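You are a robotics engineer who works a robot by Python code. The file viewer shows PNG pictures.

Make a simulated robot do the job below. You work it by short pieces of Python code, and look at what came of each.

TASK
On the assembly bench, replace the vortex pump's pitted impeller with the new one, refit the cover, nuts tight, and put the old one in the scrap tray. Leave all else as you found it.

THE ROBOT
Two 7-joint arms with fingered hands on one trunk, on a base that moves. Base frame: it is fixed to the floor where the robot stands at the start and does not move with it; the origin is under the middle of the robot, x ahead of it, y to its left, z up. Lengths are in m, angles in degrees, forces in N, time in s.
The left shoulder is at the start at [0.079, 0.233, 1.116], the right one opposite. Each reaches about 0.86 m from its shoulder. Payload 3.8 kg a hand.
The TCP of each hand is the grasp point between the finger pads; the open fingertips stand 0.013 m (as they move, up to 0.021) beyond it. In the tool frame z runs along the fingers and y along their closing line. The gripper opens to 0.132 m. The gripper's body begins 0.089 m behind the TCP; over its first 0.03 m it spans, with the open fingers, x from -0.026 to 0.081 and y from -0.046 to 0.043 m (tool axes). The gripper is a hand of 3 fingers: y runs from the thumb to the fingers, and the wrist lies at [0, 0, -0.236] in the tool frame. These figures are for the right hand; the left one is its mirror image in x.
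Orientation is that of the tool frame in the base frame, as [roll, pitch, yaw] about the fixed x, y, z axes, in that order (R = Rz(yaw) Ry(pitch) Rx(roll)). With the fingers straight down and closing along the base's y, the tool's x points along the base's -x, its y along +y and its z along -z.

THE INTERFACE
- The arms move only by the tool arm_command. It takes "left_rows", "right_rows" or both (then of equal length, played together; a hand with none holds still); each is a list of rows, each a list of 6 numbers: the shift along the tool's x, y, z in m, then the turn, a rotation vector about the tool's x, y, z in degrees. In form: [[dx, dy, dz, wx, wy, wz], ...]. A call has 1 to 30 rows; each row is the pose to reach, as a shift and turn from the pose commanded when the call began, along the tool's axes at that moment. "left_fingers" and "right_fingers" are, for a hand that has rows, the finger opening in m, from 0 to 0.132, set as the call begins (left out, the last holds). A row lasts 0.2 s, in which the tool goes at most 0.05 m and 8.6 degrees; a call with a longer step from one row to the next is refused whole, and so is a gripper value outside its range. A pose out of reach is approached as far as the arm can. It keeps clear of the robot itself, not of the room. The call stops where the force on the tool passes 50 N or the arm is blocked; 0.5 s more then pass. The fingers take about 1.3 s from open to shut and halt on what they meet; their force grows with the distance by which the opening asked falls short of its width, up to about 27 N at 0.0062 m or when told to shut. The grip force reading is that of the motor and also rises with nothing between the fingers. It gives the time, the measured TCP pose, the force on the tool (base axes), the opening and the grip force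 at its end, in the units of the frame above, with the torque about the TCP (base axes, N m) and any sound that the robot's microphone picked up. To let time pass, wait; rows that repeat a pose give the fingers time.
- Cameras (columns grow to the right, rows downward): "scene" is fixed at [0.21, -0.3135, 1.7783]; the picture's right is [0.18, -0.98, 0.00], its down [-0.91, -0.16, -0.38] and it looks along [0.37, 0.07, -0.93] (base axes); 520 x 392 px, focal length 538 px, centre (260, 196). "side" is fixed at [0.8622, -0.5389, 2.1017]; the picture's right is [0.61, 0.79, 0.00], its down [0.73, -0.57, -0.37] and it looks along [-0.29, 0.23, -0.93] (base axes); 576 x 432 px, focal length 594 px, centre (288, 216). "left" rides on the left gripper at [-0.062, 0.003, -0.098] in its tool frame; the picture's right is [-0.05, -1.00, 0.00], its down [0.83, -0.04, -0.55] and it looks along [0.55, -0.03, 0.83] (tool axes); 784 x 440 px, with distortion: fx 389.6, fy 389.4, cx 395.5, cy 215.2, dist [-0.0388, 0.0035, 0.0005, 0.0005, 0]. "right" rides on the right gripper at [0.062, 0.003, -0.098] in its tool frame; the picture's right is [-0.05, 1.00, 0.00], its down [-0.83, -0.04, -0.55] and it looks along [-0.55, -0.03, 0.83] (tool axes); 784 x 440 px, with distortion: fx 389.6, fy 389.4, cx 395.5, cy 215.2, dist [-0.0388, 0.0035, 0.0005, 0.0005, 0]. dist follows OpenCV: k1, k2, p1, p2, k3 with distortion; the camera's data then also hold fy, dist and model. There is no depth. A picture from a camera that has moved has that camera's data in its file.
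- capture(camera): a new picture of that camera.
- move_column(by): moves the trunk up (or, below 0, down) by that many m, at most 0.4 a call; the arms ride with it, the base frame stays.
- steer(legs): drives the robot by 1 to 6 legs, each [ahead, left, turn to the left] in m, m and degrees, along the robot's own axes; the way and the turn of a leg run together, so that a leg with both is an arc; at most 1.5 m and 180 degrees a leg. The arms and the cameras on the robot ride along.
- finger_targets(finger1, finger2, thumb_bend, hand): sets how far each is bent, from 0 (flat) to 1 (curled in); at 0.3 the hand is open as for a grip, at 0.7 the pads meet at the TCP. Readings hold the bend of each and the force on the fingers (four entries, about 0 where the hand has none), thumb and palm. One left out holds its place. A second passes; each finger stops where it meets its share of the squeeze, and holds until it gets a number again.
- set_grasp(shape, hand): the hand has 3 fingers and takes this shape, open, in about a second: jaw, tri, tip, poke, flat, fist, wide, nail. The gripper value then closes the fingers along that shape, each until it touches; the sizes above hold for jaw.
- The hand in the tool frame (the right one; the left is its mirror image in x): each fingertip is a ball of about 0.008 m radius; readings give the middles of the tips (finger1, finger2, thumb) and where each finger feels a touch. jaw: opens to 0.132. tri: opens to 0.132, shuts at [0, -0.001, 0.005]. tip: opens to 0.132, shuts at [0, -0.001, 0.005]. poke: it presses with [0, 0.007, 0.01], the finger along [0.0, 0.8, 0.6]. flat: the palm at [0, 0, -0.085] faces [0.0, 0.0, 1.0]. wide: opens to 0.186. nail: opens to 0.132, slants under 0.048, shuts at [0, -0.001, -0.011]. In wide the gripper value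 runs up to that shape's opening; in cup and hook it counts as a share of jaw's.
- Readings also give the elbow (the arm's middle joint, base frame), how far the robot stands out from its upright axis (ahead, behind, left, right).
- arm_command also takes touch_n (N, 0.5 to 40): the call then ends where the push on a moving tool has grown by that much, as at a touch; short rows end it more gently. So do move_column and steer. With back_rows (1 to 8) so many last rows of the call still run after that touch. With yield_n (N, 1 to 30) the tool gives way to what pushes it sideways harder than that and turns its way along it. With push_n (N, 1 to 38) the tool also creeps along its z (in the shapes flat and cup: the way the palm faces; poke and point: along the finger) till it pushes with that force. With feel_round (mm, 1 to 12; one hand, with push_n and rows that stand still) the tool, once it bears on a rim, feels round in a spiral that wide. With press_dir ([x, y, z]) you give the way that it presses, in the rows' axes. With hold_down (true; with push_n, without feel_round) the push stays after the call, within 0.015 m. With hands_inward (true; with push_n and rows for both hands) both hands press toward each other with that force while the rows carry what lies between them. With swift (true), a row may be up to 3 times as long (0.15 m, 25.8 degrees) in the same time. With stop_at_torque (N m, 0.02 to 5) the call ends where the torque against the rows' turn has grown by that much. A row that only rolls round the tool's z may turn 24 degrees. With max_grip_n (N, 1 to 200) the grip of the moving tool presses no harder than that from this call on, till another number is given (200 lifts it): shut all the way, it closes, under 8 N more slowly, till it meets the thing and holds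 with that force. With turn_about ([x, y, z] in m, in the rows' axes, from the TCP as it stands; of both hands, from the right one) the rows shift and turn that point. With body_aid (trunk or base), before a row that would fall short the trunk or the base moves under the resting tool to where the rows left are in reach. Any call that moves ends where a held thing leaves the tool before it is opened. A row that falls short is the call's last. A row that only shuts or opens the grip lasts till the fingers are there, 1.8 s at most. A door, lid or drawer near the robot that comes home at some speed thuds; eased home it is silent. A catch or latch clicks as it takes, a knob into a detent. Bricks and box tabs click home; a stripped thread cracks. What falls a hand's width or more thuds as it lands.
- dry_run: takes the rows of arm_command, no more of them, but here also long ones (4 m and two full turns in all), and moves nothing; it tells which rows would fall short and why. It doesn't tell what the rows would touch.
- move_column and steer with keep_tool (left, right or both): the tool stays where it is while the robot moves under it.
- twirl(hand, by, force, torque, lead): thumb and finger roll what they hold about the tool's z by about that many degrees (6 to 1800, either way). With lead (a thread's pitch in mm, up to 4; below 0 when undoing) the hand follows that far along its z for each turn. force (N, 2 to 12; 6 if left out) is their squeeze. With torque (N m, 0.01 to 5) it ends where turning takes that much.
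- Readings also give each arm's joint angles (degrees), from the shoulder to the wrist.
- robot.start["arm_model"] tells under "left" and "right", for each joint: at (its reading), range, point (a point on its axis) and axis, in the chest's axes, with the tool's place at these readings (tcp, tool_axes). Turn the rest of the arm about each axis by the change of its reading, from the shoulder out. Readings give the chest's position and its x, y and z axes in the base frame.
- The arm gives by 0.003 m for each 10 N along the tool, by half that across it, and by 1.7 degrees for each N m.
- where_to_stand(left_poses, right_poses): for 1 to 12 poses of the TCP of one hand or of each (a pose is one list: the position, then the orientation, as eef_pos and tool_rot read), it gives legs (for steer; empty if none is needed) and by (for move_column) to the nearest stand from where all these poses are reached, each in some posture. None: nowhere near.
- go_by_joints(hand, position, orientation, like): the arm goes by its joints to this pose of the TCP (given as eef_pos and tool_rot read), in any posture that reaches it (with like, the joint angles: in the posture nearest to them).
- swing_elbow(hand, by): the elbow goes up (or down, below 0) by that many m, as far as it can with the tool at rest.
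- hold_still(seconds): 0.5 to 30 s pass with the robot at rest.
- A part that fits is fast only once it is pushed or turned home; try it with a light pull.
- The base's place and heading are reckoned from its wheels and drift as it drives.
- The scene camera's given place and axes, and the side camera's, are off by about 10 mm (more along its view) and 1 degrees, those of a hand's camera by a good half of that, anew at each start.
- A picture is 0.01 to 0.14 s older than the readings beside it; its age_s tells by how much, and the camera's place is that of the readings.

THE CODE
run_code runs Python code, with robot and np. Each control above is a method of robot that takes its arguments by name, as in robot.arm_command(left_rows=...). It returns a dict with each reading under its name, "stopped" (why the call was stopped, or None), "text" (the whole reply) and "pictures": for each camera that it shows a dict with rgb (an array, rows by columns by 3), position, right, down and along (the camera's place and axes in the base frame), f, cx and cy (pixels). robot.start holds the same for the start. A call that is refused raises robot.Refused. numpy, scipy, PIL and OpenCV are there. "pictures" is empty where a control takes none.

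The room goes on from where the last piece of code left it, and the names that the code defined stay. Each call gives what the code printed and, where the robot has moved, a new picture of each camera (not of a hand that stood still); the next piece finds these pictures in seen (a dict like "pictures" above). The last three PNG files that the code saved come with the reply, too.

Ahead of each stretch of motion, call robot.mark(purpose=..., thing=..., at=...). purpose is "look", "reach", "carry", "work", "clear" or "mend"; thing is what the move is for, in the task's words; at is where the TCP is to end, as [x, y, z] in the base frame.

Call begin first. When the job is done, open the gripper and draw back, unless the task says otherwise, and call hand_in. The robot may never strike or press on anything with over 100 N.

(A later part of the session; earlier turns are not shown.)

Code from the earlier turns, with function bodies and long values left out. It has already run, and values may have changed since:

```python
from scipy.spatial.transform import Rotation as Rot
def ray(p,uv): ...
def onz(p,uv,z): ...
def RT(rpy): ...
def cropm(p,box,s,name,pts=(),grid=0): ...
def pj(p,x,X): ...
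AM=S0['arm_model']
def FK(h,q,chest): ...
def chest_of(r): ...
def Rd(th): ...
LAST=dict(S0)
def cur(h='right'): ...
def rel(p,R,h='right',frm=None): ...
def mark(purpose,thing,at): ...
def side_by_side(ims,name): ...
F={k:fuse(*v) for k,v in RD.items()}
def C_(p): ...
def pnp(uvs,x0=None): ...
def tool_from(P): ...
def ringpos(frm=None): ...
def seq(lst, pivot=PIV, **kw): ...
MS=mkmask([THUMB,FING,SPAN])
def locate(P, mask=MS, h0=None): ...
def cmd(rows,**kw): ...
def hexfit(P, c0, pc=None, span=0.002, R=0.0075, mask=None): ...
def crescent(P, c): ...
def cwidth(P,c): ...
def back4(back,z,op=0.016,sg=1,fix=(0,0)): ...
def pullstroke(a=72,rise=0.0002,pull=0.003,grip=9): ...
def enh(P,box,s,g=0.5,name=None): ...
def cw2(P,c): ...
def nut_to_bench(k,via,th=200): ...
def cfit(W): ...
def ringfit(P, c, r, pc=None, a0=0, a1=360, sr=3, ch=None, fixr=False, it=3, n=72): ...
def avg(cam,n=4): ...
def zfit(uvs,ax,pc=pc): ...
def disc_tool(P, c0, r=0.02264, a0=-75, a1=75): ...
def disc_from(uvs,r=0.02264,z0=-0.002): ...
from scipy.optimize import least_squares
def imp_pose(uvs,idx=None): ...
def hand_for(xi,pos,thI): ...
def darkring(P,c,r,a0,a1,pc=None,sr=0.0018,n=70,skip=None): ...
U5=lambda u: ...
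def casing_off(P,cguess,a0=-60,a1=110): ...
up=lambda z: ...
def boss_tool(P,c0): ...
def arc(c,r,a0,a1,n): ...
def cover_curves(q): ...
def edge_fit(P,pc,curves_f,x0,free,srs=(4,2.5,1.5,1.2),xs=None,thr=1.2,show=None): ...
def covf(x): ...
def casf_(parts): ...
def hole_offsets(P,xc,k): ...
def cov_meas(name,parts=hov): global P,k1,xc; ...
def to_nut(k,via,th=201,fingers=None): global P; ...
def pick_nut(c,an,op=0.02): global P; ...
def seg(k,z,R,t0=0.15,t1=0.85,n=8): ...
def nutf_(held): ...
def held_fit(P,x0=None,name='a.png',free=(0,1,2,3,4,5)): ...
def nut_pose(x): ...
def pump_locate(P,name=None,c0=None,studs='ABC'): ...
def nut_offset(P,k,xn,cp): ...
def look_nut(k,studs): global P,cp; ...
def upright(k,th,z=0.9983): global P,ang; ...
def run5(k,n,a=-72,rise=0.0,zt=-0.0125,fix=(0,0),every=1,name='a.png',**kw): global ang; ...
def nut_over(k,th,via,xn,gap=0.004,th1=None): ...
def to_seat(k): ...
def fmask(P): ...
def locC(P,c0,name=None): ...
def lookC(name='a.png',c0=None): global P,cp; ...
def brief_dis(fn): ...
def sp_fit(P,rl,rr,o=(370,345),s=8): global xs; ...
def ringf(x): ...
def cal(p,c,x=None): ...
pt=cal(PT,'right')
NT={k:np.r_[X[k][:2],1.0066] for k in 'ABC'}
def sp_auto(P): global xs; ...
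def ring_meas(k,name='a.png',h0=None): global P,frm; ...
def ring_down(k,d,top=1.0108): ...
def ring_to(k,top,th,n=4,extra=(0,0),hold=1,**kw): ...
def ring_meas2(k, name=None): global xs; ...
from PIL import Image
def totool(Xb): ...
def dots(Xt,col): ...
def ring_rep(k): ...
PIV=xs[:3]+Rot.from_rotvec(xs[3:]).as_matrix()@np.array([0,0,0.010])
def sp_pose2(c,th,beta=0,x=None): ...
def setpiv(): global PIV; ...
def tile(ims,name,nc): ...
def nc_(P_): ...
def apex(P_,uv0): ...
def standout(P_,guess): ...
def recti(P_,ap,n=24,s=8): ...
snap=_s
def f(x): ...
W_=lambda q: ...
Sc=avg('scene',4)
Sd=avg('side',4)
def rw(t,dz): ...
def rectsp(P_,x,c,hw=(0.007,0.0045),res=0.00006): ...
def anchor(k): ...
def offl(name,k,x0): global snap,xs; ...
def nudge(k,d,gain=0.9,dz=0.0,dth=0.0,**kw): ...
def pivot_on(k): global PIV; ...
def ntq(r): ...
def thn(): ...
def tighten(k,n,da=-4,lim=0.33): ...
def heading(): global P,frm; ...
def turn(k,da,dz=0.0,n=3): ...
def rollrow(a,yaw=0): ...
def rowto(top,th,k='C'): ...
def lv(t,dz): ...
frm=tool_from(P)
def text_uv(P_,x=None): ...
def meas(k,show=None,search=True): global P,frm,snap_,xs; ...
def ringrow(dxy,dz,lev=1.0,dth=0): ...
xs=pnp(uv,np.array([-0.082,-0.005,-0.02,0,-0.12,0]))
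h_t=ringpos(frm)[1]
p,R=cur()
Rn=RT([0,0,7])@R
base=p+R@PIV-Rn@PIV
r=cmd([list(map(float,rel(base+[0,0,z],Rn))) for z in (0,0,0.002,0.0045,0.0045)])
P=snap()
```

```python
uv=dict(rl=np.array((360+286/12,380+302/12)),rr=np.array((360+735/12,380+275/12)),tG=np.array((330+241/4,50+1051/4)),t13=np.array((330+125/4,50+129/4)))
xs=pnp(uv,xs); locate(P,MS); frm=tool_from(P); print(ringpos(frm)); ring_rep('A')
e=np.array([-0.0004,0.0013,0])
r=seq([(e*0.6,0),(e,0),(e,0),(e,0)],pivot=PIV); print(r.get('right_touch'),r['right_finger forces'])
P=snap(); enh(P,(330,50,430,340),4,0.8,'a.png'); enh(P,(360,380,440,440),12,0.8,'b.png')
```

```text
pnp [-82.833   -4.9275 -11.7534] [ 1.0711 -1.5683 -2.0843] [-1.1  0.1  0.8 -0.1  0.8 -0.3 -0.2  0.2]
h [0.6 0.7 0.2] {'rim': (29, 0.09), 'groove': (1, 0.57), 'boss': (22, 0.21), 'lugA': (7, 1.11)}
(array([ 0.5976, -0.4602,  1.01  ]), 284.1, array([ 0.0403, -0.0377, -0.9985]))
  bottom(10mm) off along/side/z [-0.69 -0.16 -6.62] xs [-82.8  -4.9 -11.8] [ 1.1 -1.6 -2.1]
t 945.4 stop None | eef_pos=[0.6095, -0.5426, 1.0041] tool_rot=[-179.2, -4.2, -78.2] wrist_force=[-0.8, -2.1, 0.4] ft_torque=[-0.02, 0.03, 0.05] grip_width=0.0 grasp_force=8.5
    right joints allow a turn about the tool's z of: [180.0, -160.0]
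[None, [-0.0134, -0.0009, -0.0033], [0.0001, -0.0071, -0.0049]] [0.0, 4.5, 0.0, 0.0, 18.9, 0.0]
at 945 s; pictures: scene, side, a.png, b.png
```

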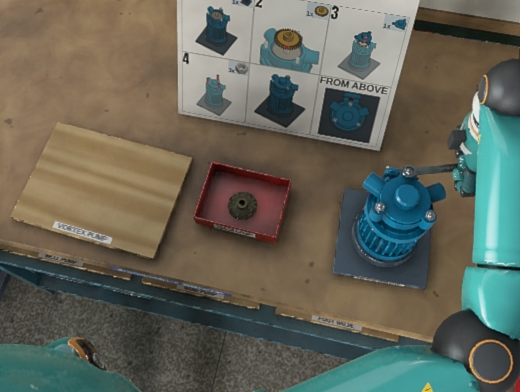

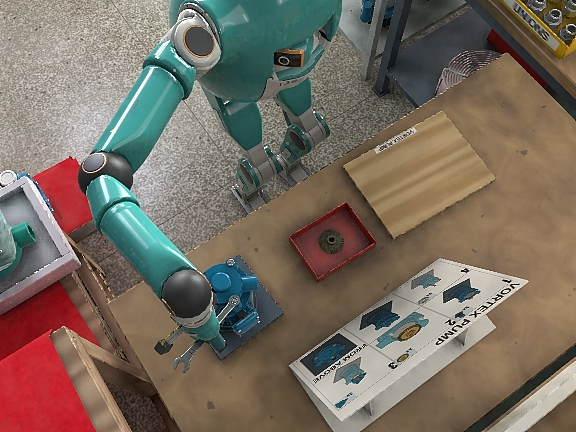

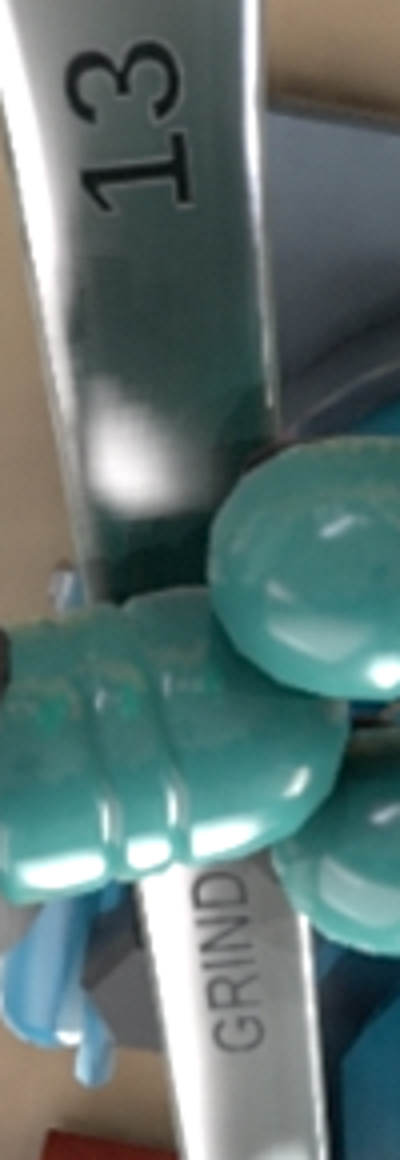

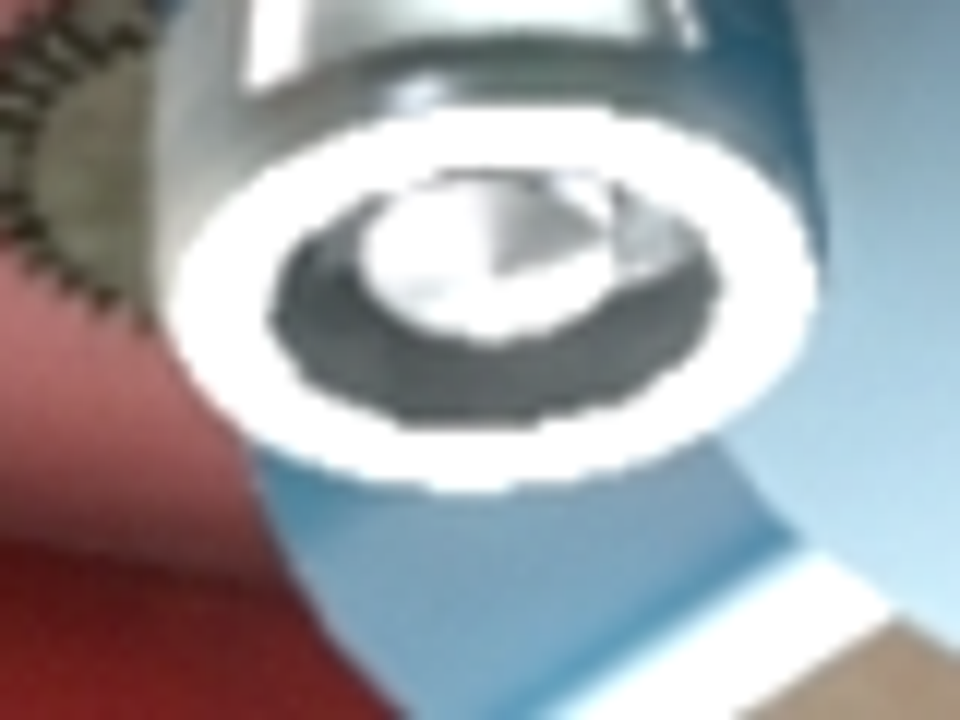

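```python
uv=dict(rl=np.array((360+268/12,380+312/12)),rr=np.array((360+720/12,380+285/12)),tG=np.array((330+240/4,50+1051/4)),t13=np.array((330+130/4,50+126/4)))
xs=pnp(uv,xs); locate(P,MS); frm=tool_from(P); print(ringpos(frm)); ring_rep('A')
e=np.array([-0.0004,-0.0005])
r=cmd([ringrow(e,0.001,0.3),ringrow(e,0.0025,0.7),ringrow(e,0.004,1.0),ringrow(e,0.0055,1.0),ringrow(e,0.0055,1.0)]); print(r.get('right_touch'),r['right_ft_torque'])
P=snap(); enh(P,(330,50,430,340),4,0.8,'a.png'); enh(P,(360,380,440,440),12,0.8,'b.png')
```

```text
pnp [-82.7535  -5.4443 -12.118 ] [ 1.2688 -1.9007 -1.6894] [-0.7  0.   0.7 -0.   0.1 -0.1 -0.   0.1]
h [0.5 0.4 0.3] {'rim': (30, 0.06), 'groove': (1, 1.04), 'boss': (23, 0.15), 'lugA': (8, 1.33)}
(array([ 0.598 , -0.4602,  1.0106]), 283.5, array([ 0.0433, -0.0319, -0.9986]))
  bottom(10mm) off along/side/z [-0.66  0.25 -5.99] xs [-82.8  -5.4 -12.1] [ 1.3 -1.9 -1.7]
946.5 None [0.6079, -0.5417, 1.0065] -77.9 F [0.0, -2.3, -2.0] Tz 0.04 w 0.0 8.3 [[2.3, -12.2], [3.9, -10.5], [-7.2, -12.2]] [0.1, 4.1, 25.2]
[None, [-0.011, -0.0012, -0.0044], [-0.0021, -0.0067, -0.0039]] [-0.09, 0.01, 0.04]
at 947 s; pictures: scene, side, a.png, b.png
```

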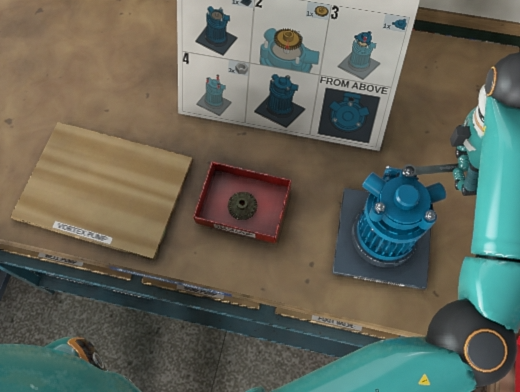

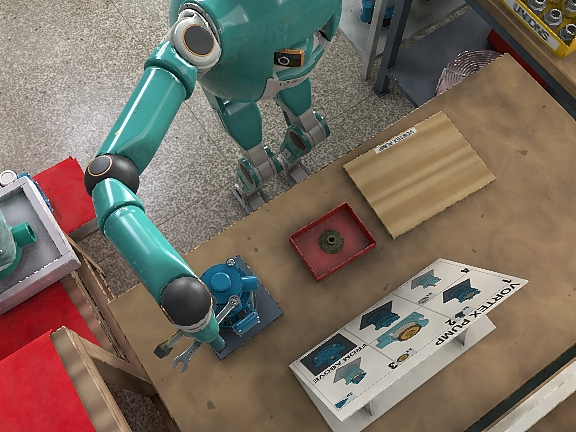

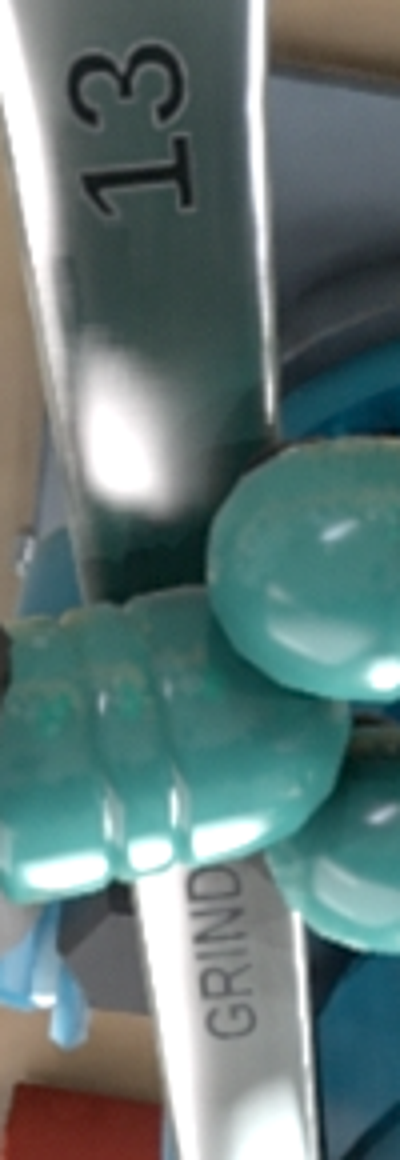

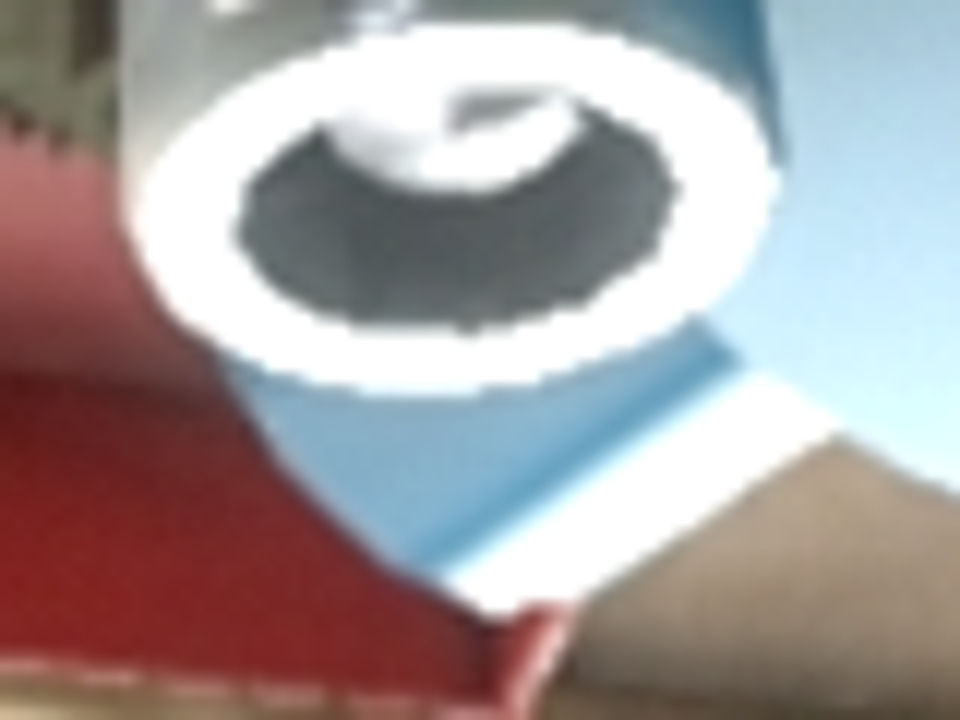

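```python
uv=dict(rl=np.array((360+235/12,380+232/12)),rr=np.array((360+680/12,380+192/12)),tG=np.array((330+231/4,50+1038/4)),t13=np.array((330+133/4,50+129/4)))
xs=pnp(uv,xs); locate(P,MS); frm=tool_from(P); print(ringpos(frm)); ring_rep('A')
e=np.array([0.0001,-0.0009])
r=cmd([ringrow(e,0.0005,0.2),ringrow(e,0.002,0.4),ringrow(e,0.004,0.4),ringrow(e,0.007,0.4),ringrow(e,0.010,0.4)]); print(r.get('right_touch'),r['right_ft_torque'])
P=snap(); P['rgb']=avg('right',3)['rgb']; enh(P,(330,50,430,340),4,0.8,'a.png'); enh(P,(350,380,430,440),12,0.8,'b.png')
```

```text
pnp [-82.8007  -6.576   -9.0846] [ 3.5265  0.0913 -1.0141] [-0.6  0.1  0.4 -0.1  0.6 -0.2 -0.1  0.1]
h [0.8 0.  0.5] {'rim': (33, 0.07), 'boss': (36, 0.09), 'lugA': (5, 1.36), 'lugB': (1, 0.27)}
(array([ 0.5978, -0.4599,  1.0124]), 283.1, array([ 0.0437, -0.028 , -0.9987]))
  bottom(10mm) off along/side/z [-0.35  0.18 -4.21] xs [-82.8  -6.6  -9.1] [ 3.5  0.1 -1. ]
947.8 stopped in row 5 (right hand): the held thing left the tool; the commanded pose is now the measured one [0.6086, -0.5407, 1.0101] -77.9 F [0.0, 0.0, 1.1] Tz 0.04 w 0.0 8.4 [[2.3, -12.2], [1.8, -11.0], [-5.6, -11.4]] [0.1, 0.0, 0.0]
None [-0.02, 0.02, 0.04]
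at 949 s; pictures: scene, right, side, a.png, b.png
```

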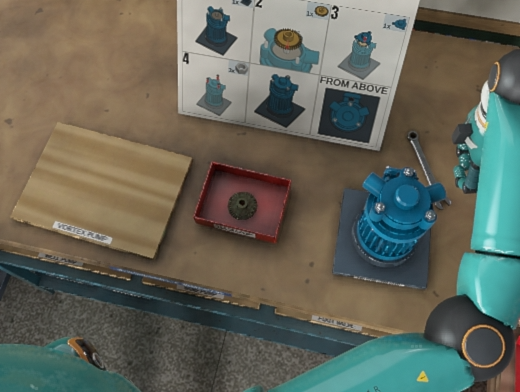

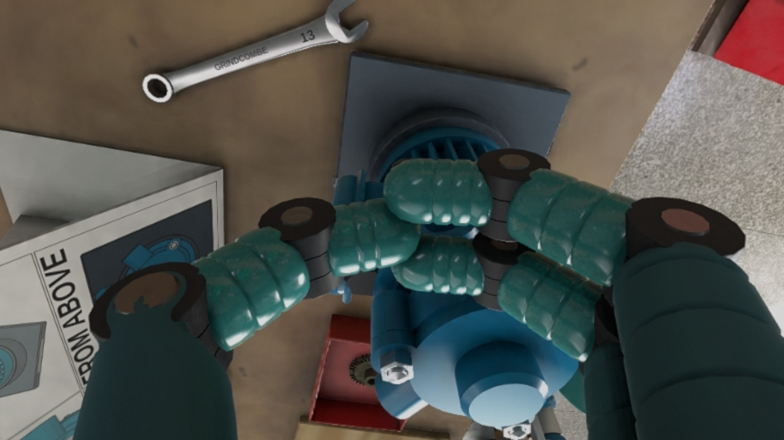

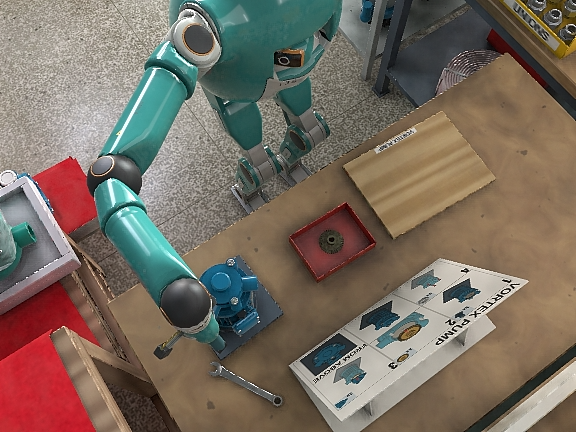

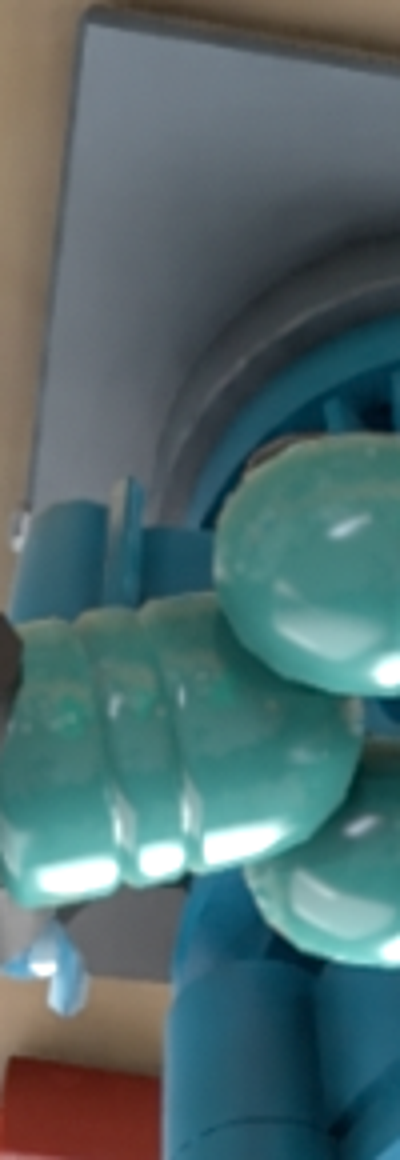

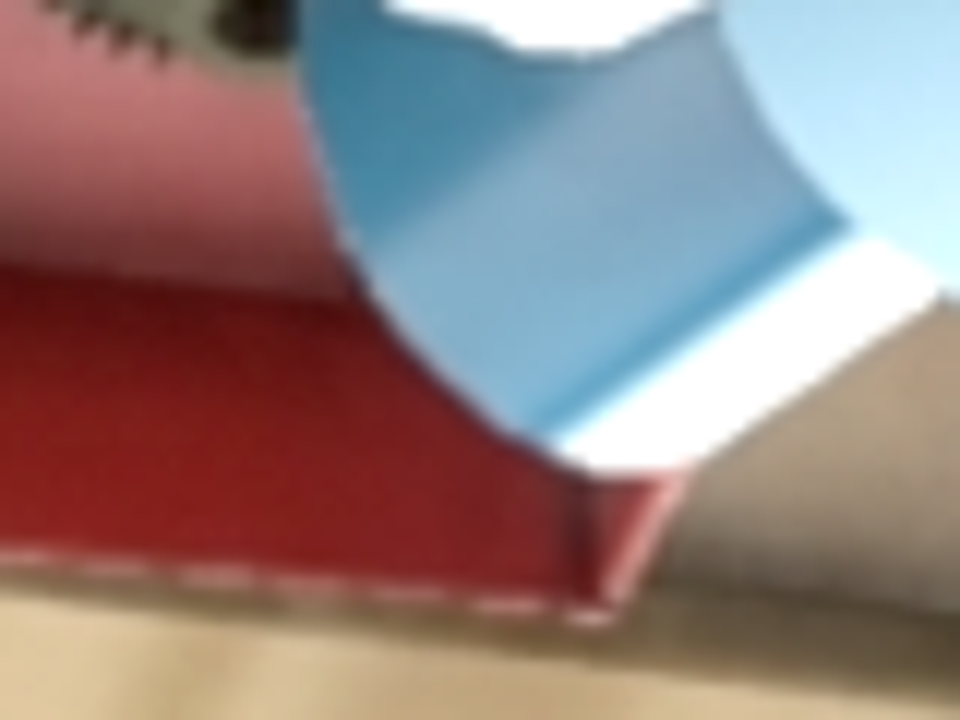

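```python
print(LAST['text'][-500:])
Sc2=avg('scene',4); Sd2=avg('side',4)
for a_,b_,n in ((Sc,Sc2,'scene'),(Sd,Sd2,'side')):
    D=np.abs(a_['rgb'].astype(float)-b_['rgb']).mean(2); Image.fromarray(np.uint8(np.clip(D*4,0,255))).save('d_%s.png'%n)
side_by_side([Image.open('d_scene.png').convert('RGB'),Image.open('d_side.png').convert('RGB')],'c.png')
P=snap(); P['rgb']=avg('right',3)['rgb']; locate(P,MS); cropm(P,(130,0,380,120),5,'a.png'); cropm(Sd2,(195,350,300,420),10,'b.png')
print('nut A',hexfit(P,NT['A'],span=0.002),'nut B',hexfit(P,NT['B'],span=0.002))
```

```text
, -95.6, 109.8, -11.9]
right_elbow: [0.3304, -0.5071, 1.1554]
right joints allow a turn about the tool's z of: [180.0, -160.0]
trunk travel left (down, up): [-0.414, 0.068]
robot x, y, heading: [0.0853, 0.0021, -0.0]
stands out: [0.587, 0.28, 0.616, 0.627]
chest position: [0.1138, -0.0004, 1.1168]
chest axes: [[0.9284, 0.002, -0.3717], [-0.0021, 1.0, 0.0], [0.3717, 0.0008, 0.9284]]
heard: thud
stopped in row 5 (right hand): the held thing left the tool; the commanded pose is now the measured one
h [ 0.  -0.2  0.1] {'rim': (26, 0.12), 'boss': (45, 0.2), 'lugA': (14, 0.15), 'lugB': (1, 0.09)}
nut A (array([ 0.5979, -0.4598,  1.0066]), np.float64(44.73490440737616), np.float64(0.5421874933926172)) nut B (array([ 0.5316, -0.4197,  1.0066]), np.float64(51.04621848825846), np.float64(0.3382135061578789))
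at 955 s; pictures: c.png, a.png, b.png
```

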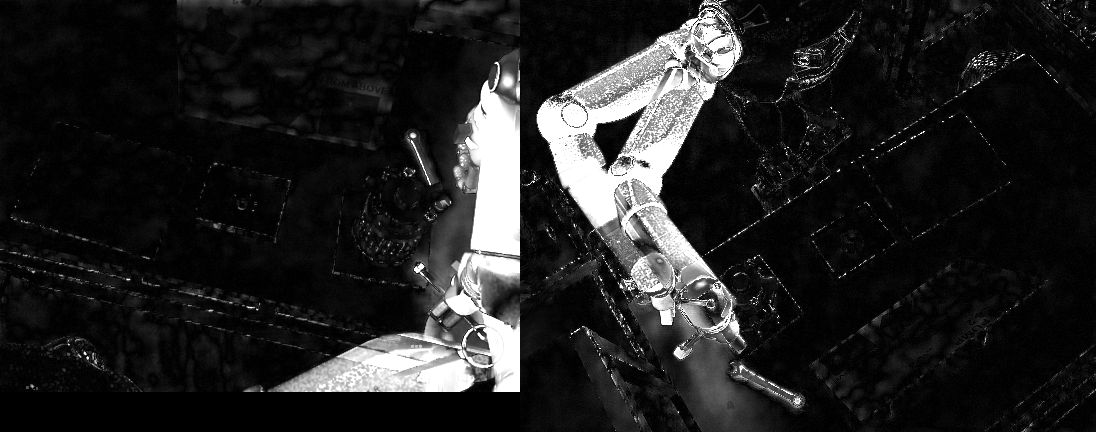

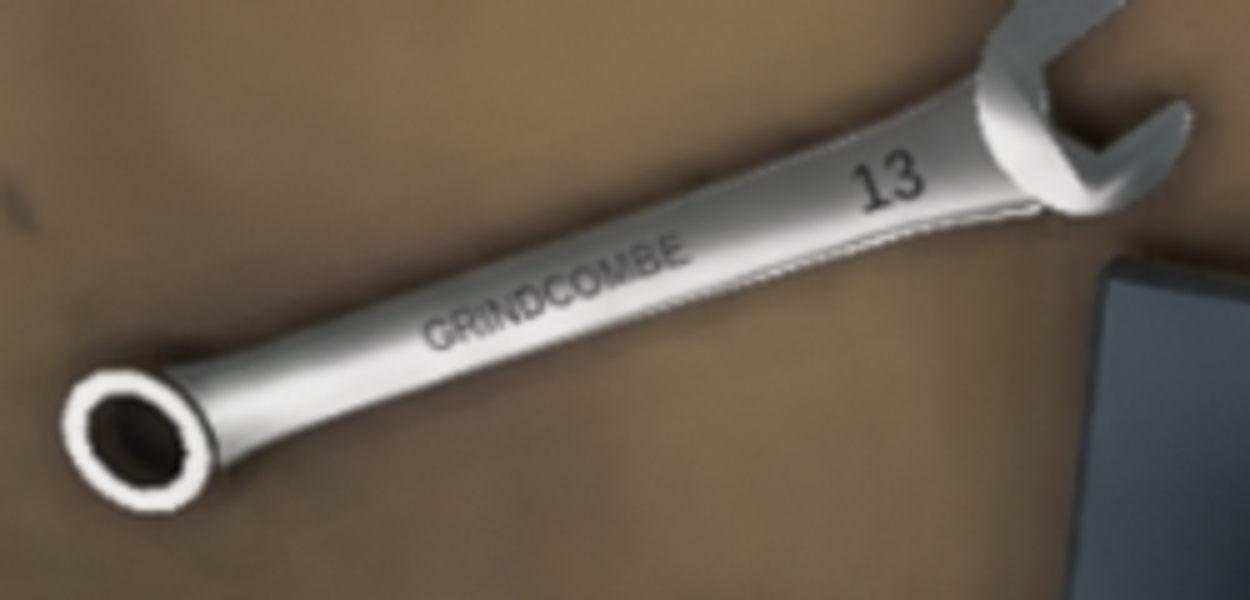

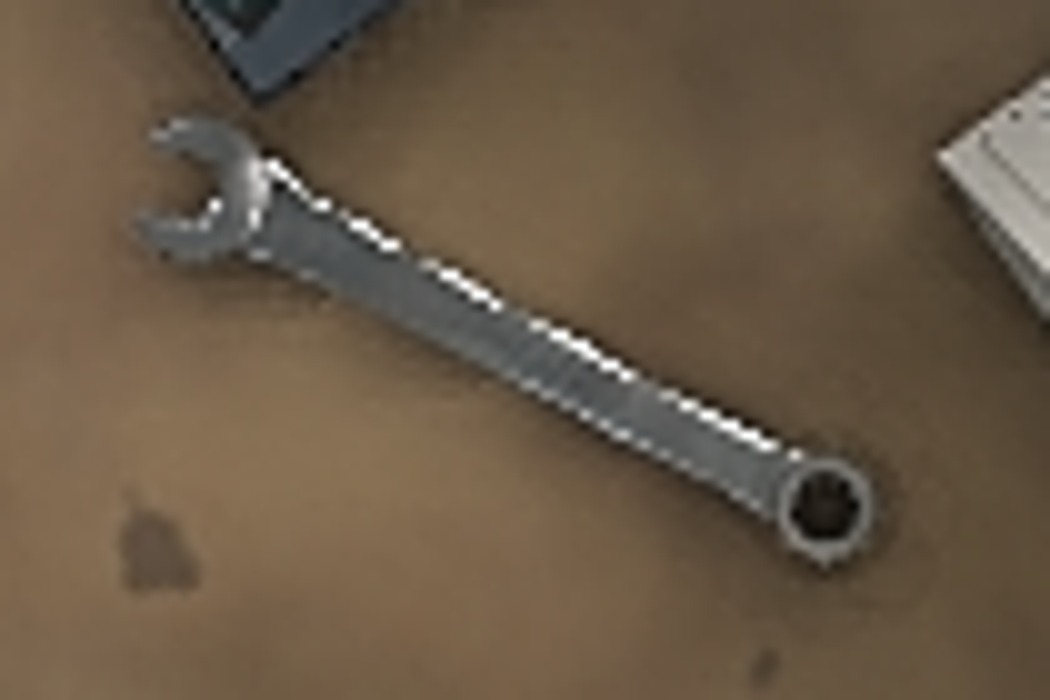

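```python
pc=C_(P); cd_=cal(Sd2,'side'); cs=cal(Sc2,'scene')
rg_=onz(pc,(130+137/5,440/5),0.810); t13_=onz(pc,(130+888/5,183/5),0.807); tE_=onz(pc,(130+688/5,250/5),0.807); print(rg_,t13_,np.linalg.norm(rg_-t13_),np.linalg.norm(rg_-tE_))
print('side',onz(cd_,(195+826/10,350+508/10),0.810))
u=(t13_-rg_)[:2]; u/=np.linalg.norm(u); thS=np.degrees(np.arctan2(u[1],u[0]))%360; print(thS)
gS=rg_[:2]+u*0.087; print(gS)
print('card corner',onz(cd_,(195+938/10,350+155/10),0.801), 'card top corner etc')
cropm(Sd2,(180,240,400,432),5,'a.png'); cropm(Sc2,(330,0,520,220),5,'b.png')
```

```text
[ 0.7766 -0.5     0.81  ] [ 0.6686 -0.5508  0.807 ] 0.11942137449864748 0.08869715151833599
side [ 0.7764 -0.4996  0.81  ]
205.18090059430486
[ 0.6979 -0.537 ]
card corner [ 0.7331 -0.4359  0.801 ] card top corner etc
at 955 s; pictures: a.png, b.png
```

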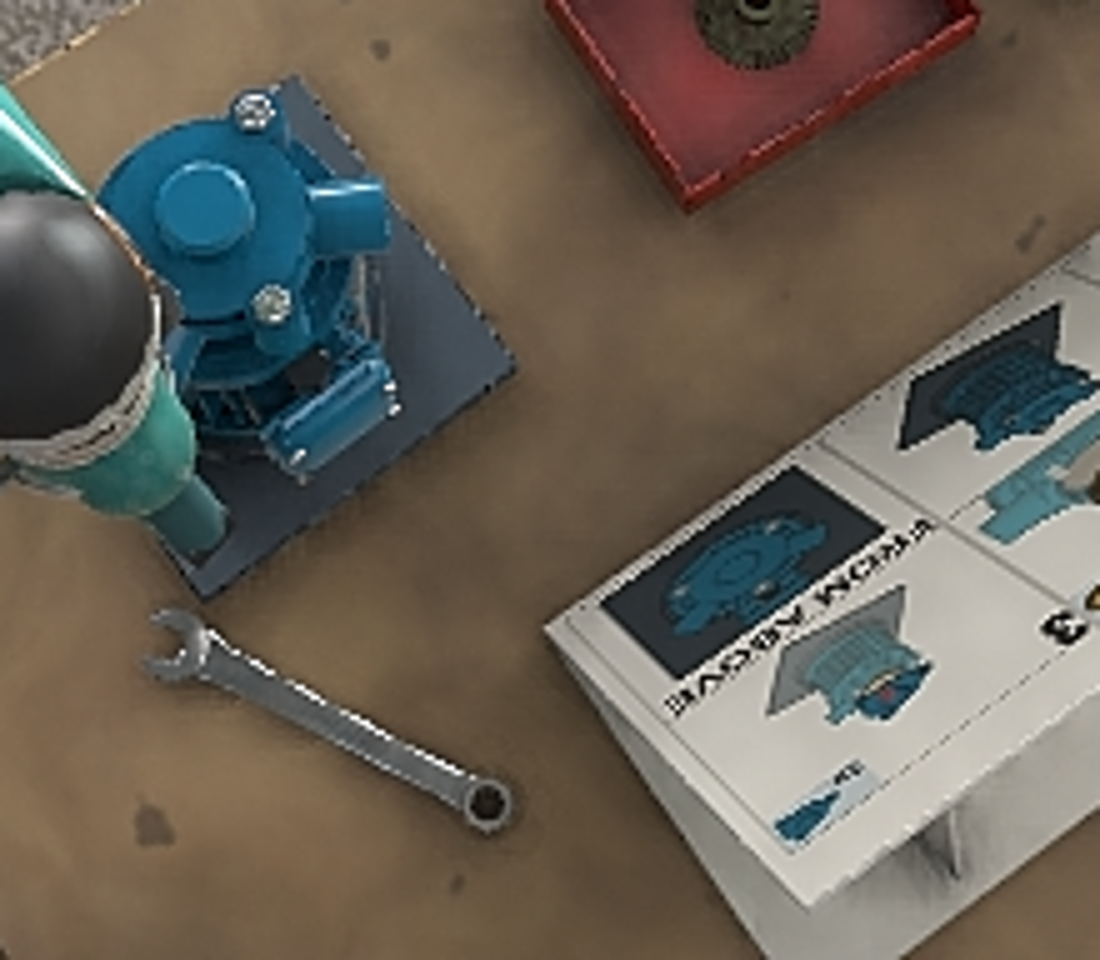

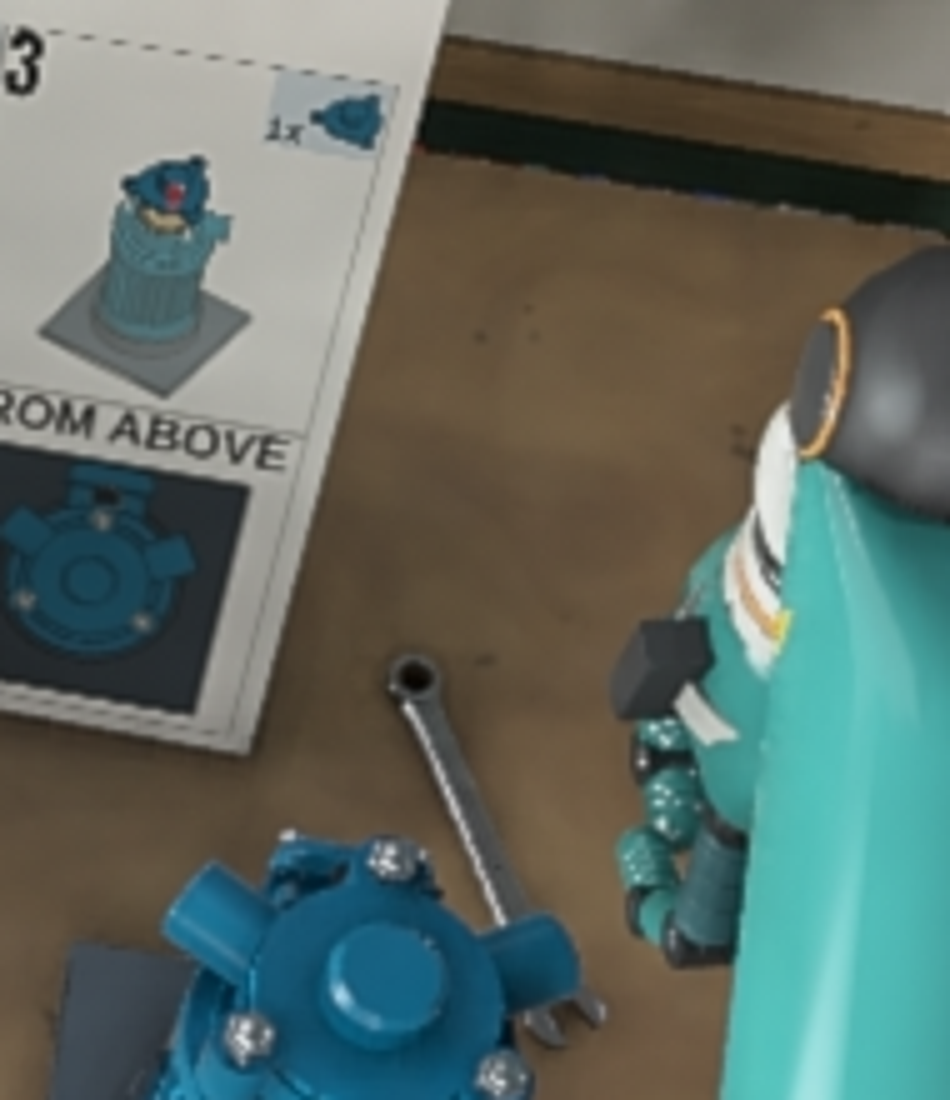

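```python
am=robot.start['arm_model']['right']; print({k:(np.round(v,3) if not isinstance(v,(list,dict)) else v) for k,v in am.items()} if isinstance(am,dict) else am)
print({k:LAST[k] for k in LAST if 'chest' in k or 'right_joint' in k or 'elbow' in k})
Rg=Rd(thS); pg=np.r_[gS,0.7975]
print(robot.dry_run(right_rows=[list(map(float,rel(pg+[0,0,0.2],Rg))),list(map(float,rel(pg,Rg)))])['text'])
```

```text
{'at': [54.08, 114.99, 16.74, 118.06, -43.68, 114.84, 141.79], 'range': [[-66.0, 170.0], [-23.0, 147.0], [-147.0, 147.0], [2.0, 144.0], [-164.0, 164.0], [-115.0, 115.0], [-172.0, 172.0]], 'point': [[0.02, -0.1739, 0.0], [0.0365, -0.2404, 0.0081], [0.0259, -0.3297, 0.0437], [0.0109, -0.5286, 0.1533], [0.0453, -0.4804, 0.2335], [0.1148, -0.3361, 0.3572], [0.1371, -0.3361, 0.3069]], 'axis': [[0.0, -0.9553, 0.2955], [-0.5866, -0.2393, -0.7737], [-0.1099, -0.923, 0.3688], [-0.9374, 0.2197, 0.2704], [0.3434, 0.7131, 0.6112], [-0.7183, 0.6187, -0.3182], [0.4048, -0.0002, -0.9144]], 'slides': [False, False, False, False, False, False, False], 'tcp': [0.2105, -0.3362, 0.1411], 'tool_axes': [[-0.9144, 0.0001, -0.4048], [0.0002, 1.0, -0.0002], [0.4048, -0.0002, -0.9144]]}
{'left_elbow': [0.1142, 0.5375, 1.2288], 'right_joint angles': [86.2, 84.0, -41.5, 63.2, -95.6, 109.8, -11.9], 'right_elbow': [0.3304, -0.5071, 1.1554], 'chest position': [0.1138, -0.0004, 1.1168], 'chest axes': [[0.9284, 0.002, -0.3717], [-0.0021, 1.0, 0.0], [0.3717, 0.0008, 0.9284]]}
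right hand would fall short: row 1 (row 1: the arm is stretched; short by 0.004 m and 2.0 degrees; another posture of the arm reaches the last pose; with body_aid the robot looks for a place from which the rows are in reach)
right fingertips at the last pose, as now bent (base frame): [[0.685, -0.541, 0.809], [0.707, -0.531, 0.808], [0.699, -0.544, 0.809]]
at 957 s; pictures: scene, side
```

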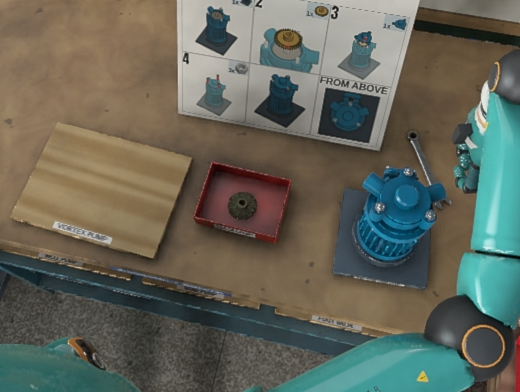

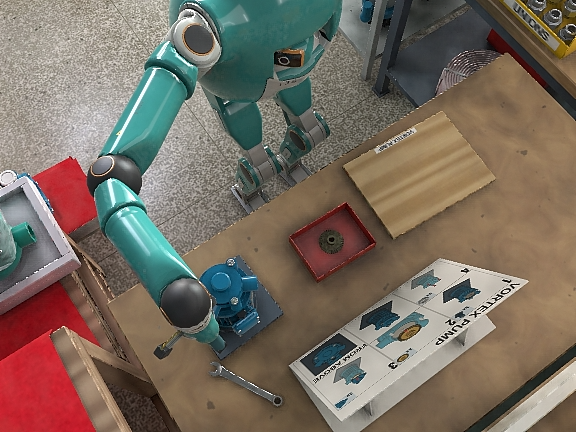

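```python
def FKall(q,chest):
    m=AM['right']; R=np.eye(3); t=np.zeros(3); P_=[]
    for i in range(7):
        a=np.array(m['axis'][i]);a=a/np.linalg.norm(a); p=np.array(m['point'][i]); P_.append(R@p+t)
        Ri=Rot.from_rotvec(a*np.radians(q[i]-m['at'][i])).as_matrix(); t=R@(p-Ri@p)+t; R=R@Ri
    cp,cR=chest; return np.array(P_)@cR.T+cp
a=np.radians(np.arange(0,360,15))
OB=np.vstack([np.c_[0.5535+r_*np.cos(a),-0.4595+r_*np.sin(a),z_+0*a] for r_,z_ in ((0.018,1.018),(0.04,1.002),(0.065,0.96))]+[np.c_[NT[k][0]+0.008*np.cos(a),NT[k][1]+0.008*np.sin(a),1.009+0*a] for k in 'ABC']+[[[0.59,-0.53,0.993],[0.575,-0.535,0.99],[0.605,-0.52,0.99],[0.645,-0.49,0.95],[0.645,-0.43,0.95]]])
def segd(A,B):
    t=np.clip((OB-A)@(B-A)/((B-A)@(B-A)),0,1); return np.linalg.norm(OB-A-t[:,None]*(B-A),axis=1).min()
chN=chest_of(LAST); qN=np.array(LAST['right_joint angles'])
def ik(p,R,q3,ch=chN,q0=qN):
    def f(q):
        a,b,_=FK('right',q,ch); return np.r_[(a-p)*1000,np.degrees(Rot.from_matrix(b@R.T).as_rotvec())*3,q[2]-q3]
    s=least_squares(f,q0); return s.x,np.abs(s.fun).max()
for z_ in (0.7975,0.85):
  for q3 in (-80,-60,-41.5,-20,0):
    q,err=ik(np.r_[gS,z_],Rd(thS),q3); J=FKall(q,chN); print(z_,q3,np.round(q),round(err,1),'elbow',np.round(J[3],3),'j5',np.round(J[4],3),'wrist',np.round(J[5],3),np.round(J[6],3),'fore %.3f'%min(segd(J[3],J[4]),segd(J[4],J[5])),'hand %.3f'%segd(J[5],np.r_[gS,z_]))
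J=FKall(qN,chN); print(np.round(J,3))
```

```text
0.7975 -80 [ 91.  55. -80.  14. -76.  80.  43.] 0.0 elbow [ 0.436 -0.4    1.077] j5 [ 0.513 -0.462  1.068] wrist [ 0.698 -0.537  1.034] [ 0.698 -0.537  0.979] fore 0.041 hand 0.071
0.7975 -60 [ 89.  54. -60.  14. -95.  83.  43.] 0.0 elbow [ 0.435 -0.399  1.074] j5 [ 0.512 -0.462  1.06 ] wrist [ 0.698 -0.537  1.034] [ 0.698 -0.537  0.979] fore 0.035 hand 0.071
0.7975 -41.5 [  87.   53.  -42.   13. -112.   85.   42.] 0.0 elbow [ 0.436 -0.398  1.072] j5 [ 0.512 -0.459  1.053] wrist [ 0.698 -0.537  1.034] [ 0.698 -0.537  0.979] fore 0.030 hand 0.071
0.7975 -20 [  86.   51.  -20.   13. -133.   87.   41.] 0.0 elbow [ 0.437 -0.396  1.071] j5 [ 0.513 -0.454  1.046] wrist [ 0.698 -0.537  1.034] [ 0.698 -0.537  0.979] fore 0.024 hand 0.071
0.7975 0 [  86.   49.   -0.   13. -153.   88.   39.] 0.0 elbow [ 0.437 -0.395  1.07 ] j5 [ 0.516 -0.448  1.041] wrist [ 0.698 -0.537  1.034] [ 0.698 -0.537  0.979] fore 0.021 hand 0.071
0.85 -80 [ 95.  63. -80.  26. -78.  84.  49.] 0.0 elbow [ 0.421 -0.428  1.112] j5 [ 0.504 -0.482  1.108] wrist [ 0.698 -0.537  1.086] [ 0.698 -0.537  1.031] fore 0.087 hand 0.071
0.85 -60 [ 91.  61. -60.  26. -95.  88.  49.] 0.0 elbow [ 0.42  -0.428  1.1  ] j5 [ 0.503 -0.482  1.094] wrist [ 0.698 -0.537  1.086] [ 0.698 -0.537  1.031] fore 0.076 hand 0.071
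0.85 -41.5 [  87.   59.  -42.   26. -111.   92.   48.] 0.0 elbow [ 0.42  -0.425  1.088] j5 [ 0.504 -0.479  1.08 ] wrist [ 0.698 -0.537  1.086] [ 0.698 -0.537  1.031] fore 0.065 hand 0.071
0.85 -20 [  85.   55.  -20.   25. -131.   96.   46.] 0.0 elbow [ 0.423 -0.419  1.076] j5 [ 0.507 -0.471  1.066] wrist [ 0.698 -0.537  1.086] [ 0.698 -0.537  1.031] fore 0.052 hand 0.071
0.85 0 [  84.   51.    0.   25. -150.   99.   42.] 0.0 elbow [ 0.428 -0.409  1.068] j5 [ 0.513 -0.46   1.056] wrist [ 0.698 -0.537  1.086] [ 0.698 -0.537  1.031] fore 0.042 hand 0.071
[[ 0.133 -0.174  1.109]
 [ 0.158 -0.238  1.119]
 [ 0.203 -0.323  1.127]
 [ 0.331 -0.509  1.155]
 [ 0.422 -0.538  1.183]
 [ 0.614 -0.535  1.247]
 [ 0.613 -0.537  1.192]]
at 957 s; pictures: none, as the robot has not moved
```

```python
def body_pts(p,R):
    # rough hull of the hand: body, camera, knuckles
    B=[[x,y,z] for z in (-0.09,-0.12,-0.15) for x,y in ((0.028,0.046),(-0.028,0.046),(0.028,-0.046),(-0.028,-0.046))]+[[0.083,y,z] for y in (-0.018,0.02) for z in (-0.085,-0.125)]+[[x,y,-0.05] for x in (-0.025,0.025) for y in (-0.068,0.068)]
    return p+np.array(B)@R.T
def pumpd(W):
    r=np.hypot(W[:,0]-0.5535,W[:,1]+0.4595); dcyl=r-0.066
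    dbox=np.hypot(np.maximum(np.abs(W[:,0]-0.62)-0.025,0),np.maximum(np.abs(W[:,1]+0.46)-0.032,0))
    return min(dcyl.min(),dbox.min(),np.linalg.norm(W[:,None]-OB[None],axis=2).min())
for L_ in (0.11,0.12,0.13,0.14):
  for roll in (0,-8):
    for q3 in (-60,-41.5):
        p_=np.r_[rg_[:2]+u*L_,0.7975]; R_=Rd(thS)@Rot.from_rotvec([np.radians(roll),0,0]).as_matrix()
        q,err=ik(p_,R_,q3); J=FKall(q,chN); print(L_,roll,q3,np.round(q),round(err,1),'wrist',np.round(J[5],3),'fore %.3f'%min(segd(J[3],J[4]),segd(J[4],J[5])),'hand axis %.3f'%segd(J[5],p_),'hull %.3f'%pumpd(body_pts(p_,R_)))
for dy in (-0.1,-0.15):
    ch_=(chN[0]+[0,dy,0],chN[1]); q,err=ik(np.r_[gS,0.7975],Rd(thS),-41.5,ch_); J=FKall(q,ch_); print(dy,np.round(q),'fore %.3f'%min(segd(J[3],J[4]),segd(J[4],J[5])),'hull %.3f'%pumpd(body_pts(np.r_[gS,0.7975],Rd(thS))))
# where is the port really
print(onz(cd_,(180+0,240),0.98))
cropm(Sd,(180,245,280,365),9,'a.png',list(pj(cd_,np.zeros(6),OB[-5:])))
```

```text
0.11 0 -60 [ 82.  65. -60.  34. -91.  82.  52.] 0.0 wrist [ 0.677 -0.547  1.034] fore 0.046 hand axis 0.065 hull 0.004
0.11 0 -41.5 [  78.   62.  -42.   34. -106.   87.   51.] 0.0 wrist [ 0.677 -0.547  1.034] fore 0.033 hand axis 0.065 hull 0.004
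0.11 -8 -60 [ 88.  56. -60.  11. -89.  86.  38.] 5.7 wrist [ 0.679 -0.569  1.033] fore 0.043 hand axis 0.078 hull 0.011
0.11 -8 -41.5 [  86.   55.  -42.   11. -106.   88.   37.] 5.7 wrist [ 0.679 -0.569  1.033] fore 0.038 hand axis 0.078 hull 0.011
0.12 0 -60 [ 81.  67. -60.  39. -90.  82.  54.] 0.0 wrist [ 0.668 -0.551  1.034] fore 0.049 hand axis 0.065 hull 0.008
0.12 0 -41.5 [  75.   64.  -42.   39. -105.   87.   53.] 0.0 wrist [ 0.668 -0.551  1.034] fore 0.036 hand axis 0.065 hull 0.008
0.12 -8 -60 [ 87.  57. -60.  11. -88.  87.  37.] 3.6 wrist [ 0.674 -0.576  1.033] fore 0.044 hand axis 0.081 hull 0.015
0.12 -8 -41.5 [  86.   56.  -42.   11. -106.   89.   37.] 3.6 wrist [ 0.674 -0.576  1.033] fore 0.040 hand axis 0.081 hull 0.015
0.13 0 -60 [ 79.  70. -60.  43. -89.  81.  55.] 0.0 wrist [ 0.659 -0.555  1.034] fore 0.053 hand axis 0.064 hull 0.004
0.13 0 -41.5 [  73.   66.  -42.   42. -103.   87.   54.] 0.0 wrist [ 0.659 -0.555  1.034] fore 0.041 hand axis 0.064 hull 0.004
0.13 -8 -60 [ 87.  57. -60.  11. -88.  88.  36.] 1.6 wrist [ 0.67  -0.583  1.032] fore 0.044 hand axis 0.085 hull 0.011
0.13 -8 -41.5 [  86.   56.  -42.   11. -105.   90.   36.] 1.6 wrist [ 0.67  -0.583  1.032] fore 0.040 hand axis 0.085 hull 0.011
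0.14 0 -60 [ 78.  72. -60.  46. -88.  81.  56.] 0.0 wrist [ 0.65  -0.56   1.034] fore 0.054 hand axis 0.060 hull 0.000
0.14 0 -41.5 [  71.   69.  -42.   46. -101.   87.   55.] 0.0 wrist [ 0.65  -0.56   1.034] fore 0.047 hand axis 0.060 hull 0.000
0.14 -8 -60 [ 85.  61. -60.  17. -86.  88.  39.] 0.0 wrist [ 0.664 -0.589  1.032] fore 0.047 hand axis 0.085 hull 0.003
0.14 -8 -41.5 [  82.   59.  -42.   17. -103.   91.   38.] 0.0 wrist [ 0.664 -0.589  1.032] fore 0.040 hand axis 0.085 hull 0.003
-0.1 [  76.   59.  -42.   53. -108.   90.   71.] fore 0.045 hull 0.001
-0.15 [  76.   57.  -42.   60. -109.   92.   79.] fore 0.050 hull 0.001
[ 0.4229 -0.471   0.98  ]
at 957 s; pictures: a.png
```

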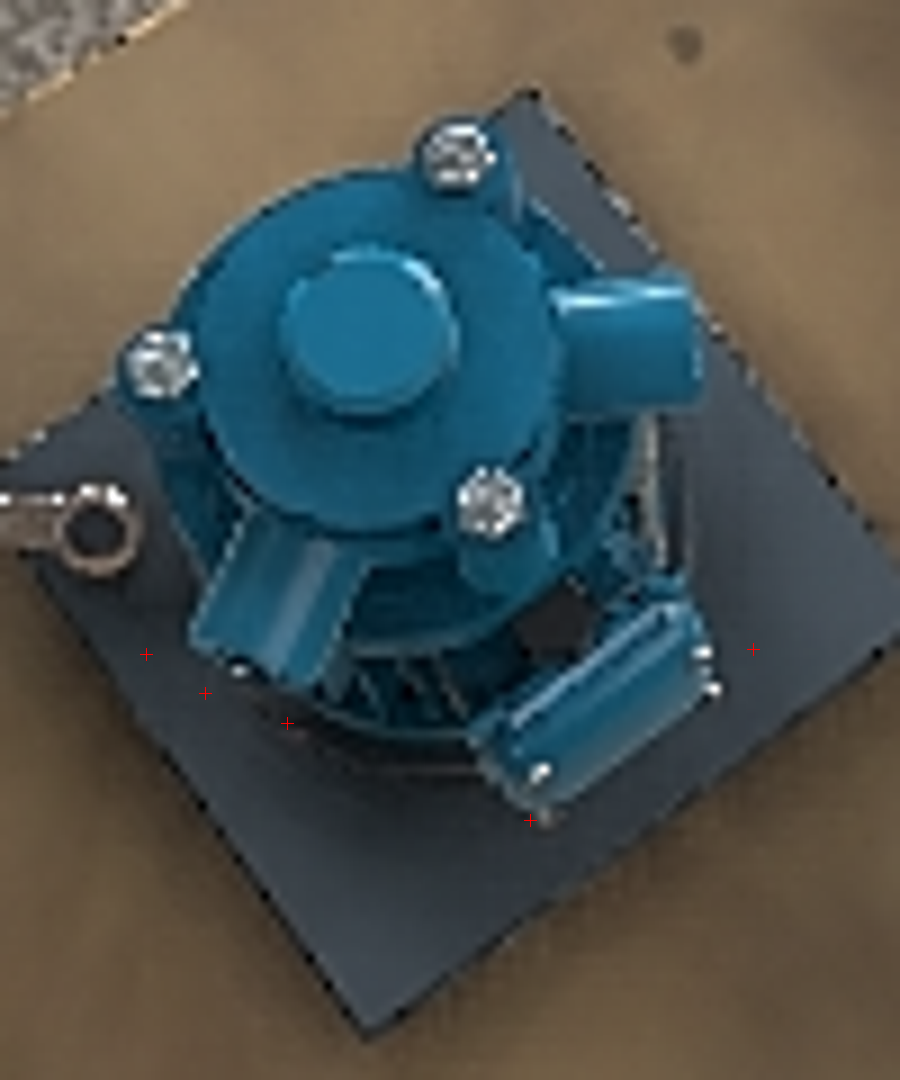

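```python
def onxT_(uv,x):
    o,v=ray(pt,uv); return o+v*(x-o[0])/v[0]
print('finger distal joint',np.round(onxT_((603,162),0.022),4),'finger mid joint',np.round(onxT_((775,232),0.023),4),'closed',np.round(onxT_((727,228),0.023),4))
print('thumb distal',np.round(onxT_((228,218),0.011),4),'mid',np.round(onxT_((78,308),0.012),4))
enh(P,(300,150,420,330),7,0.7,'a.png'); cropm(Sc2,(375,155,435,200),16,'b.png')
enh(F['sp4'],(280,280,400,440),6,0.7,'c.png')
```

```text
finger distal joint [ 0.022   0.0416 -0.0208] finger mid joint [ 0.023   0.056  -0.0484] closed [ 0.023   0.0494 -0.0468]
thumb distal [ 0.011  -0.0426 -0.0192] mid [ 0.012  -0.0596 -0.0477]
at 957 s; pictures: a.png, b.png, c.png
```

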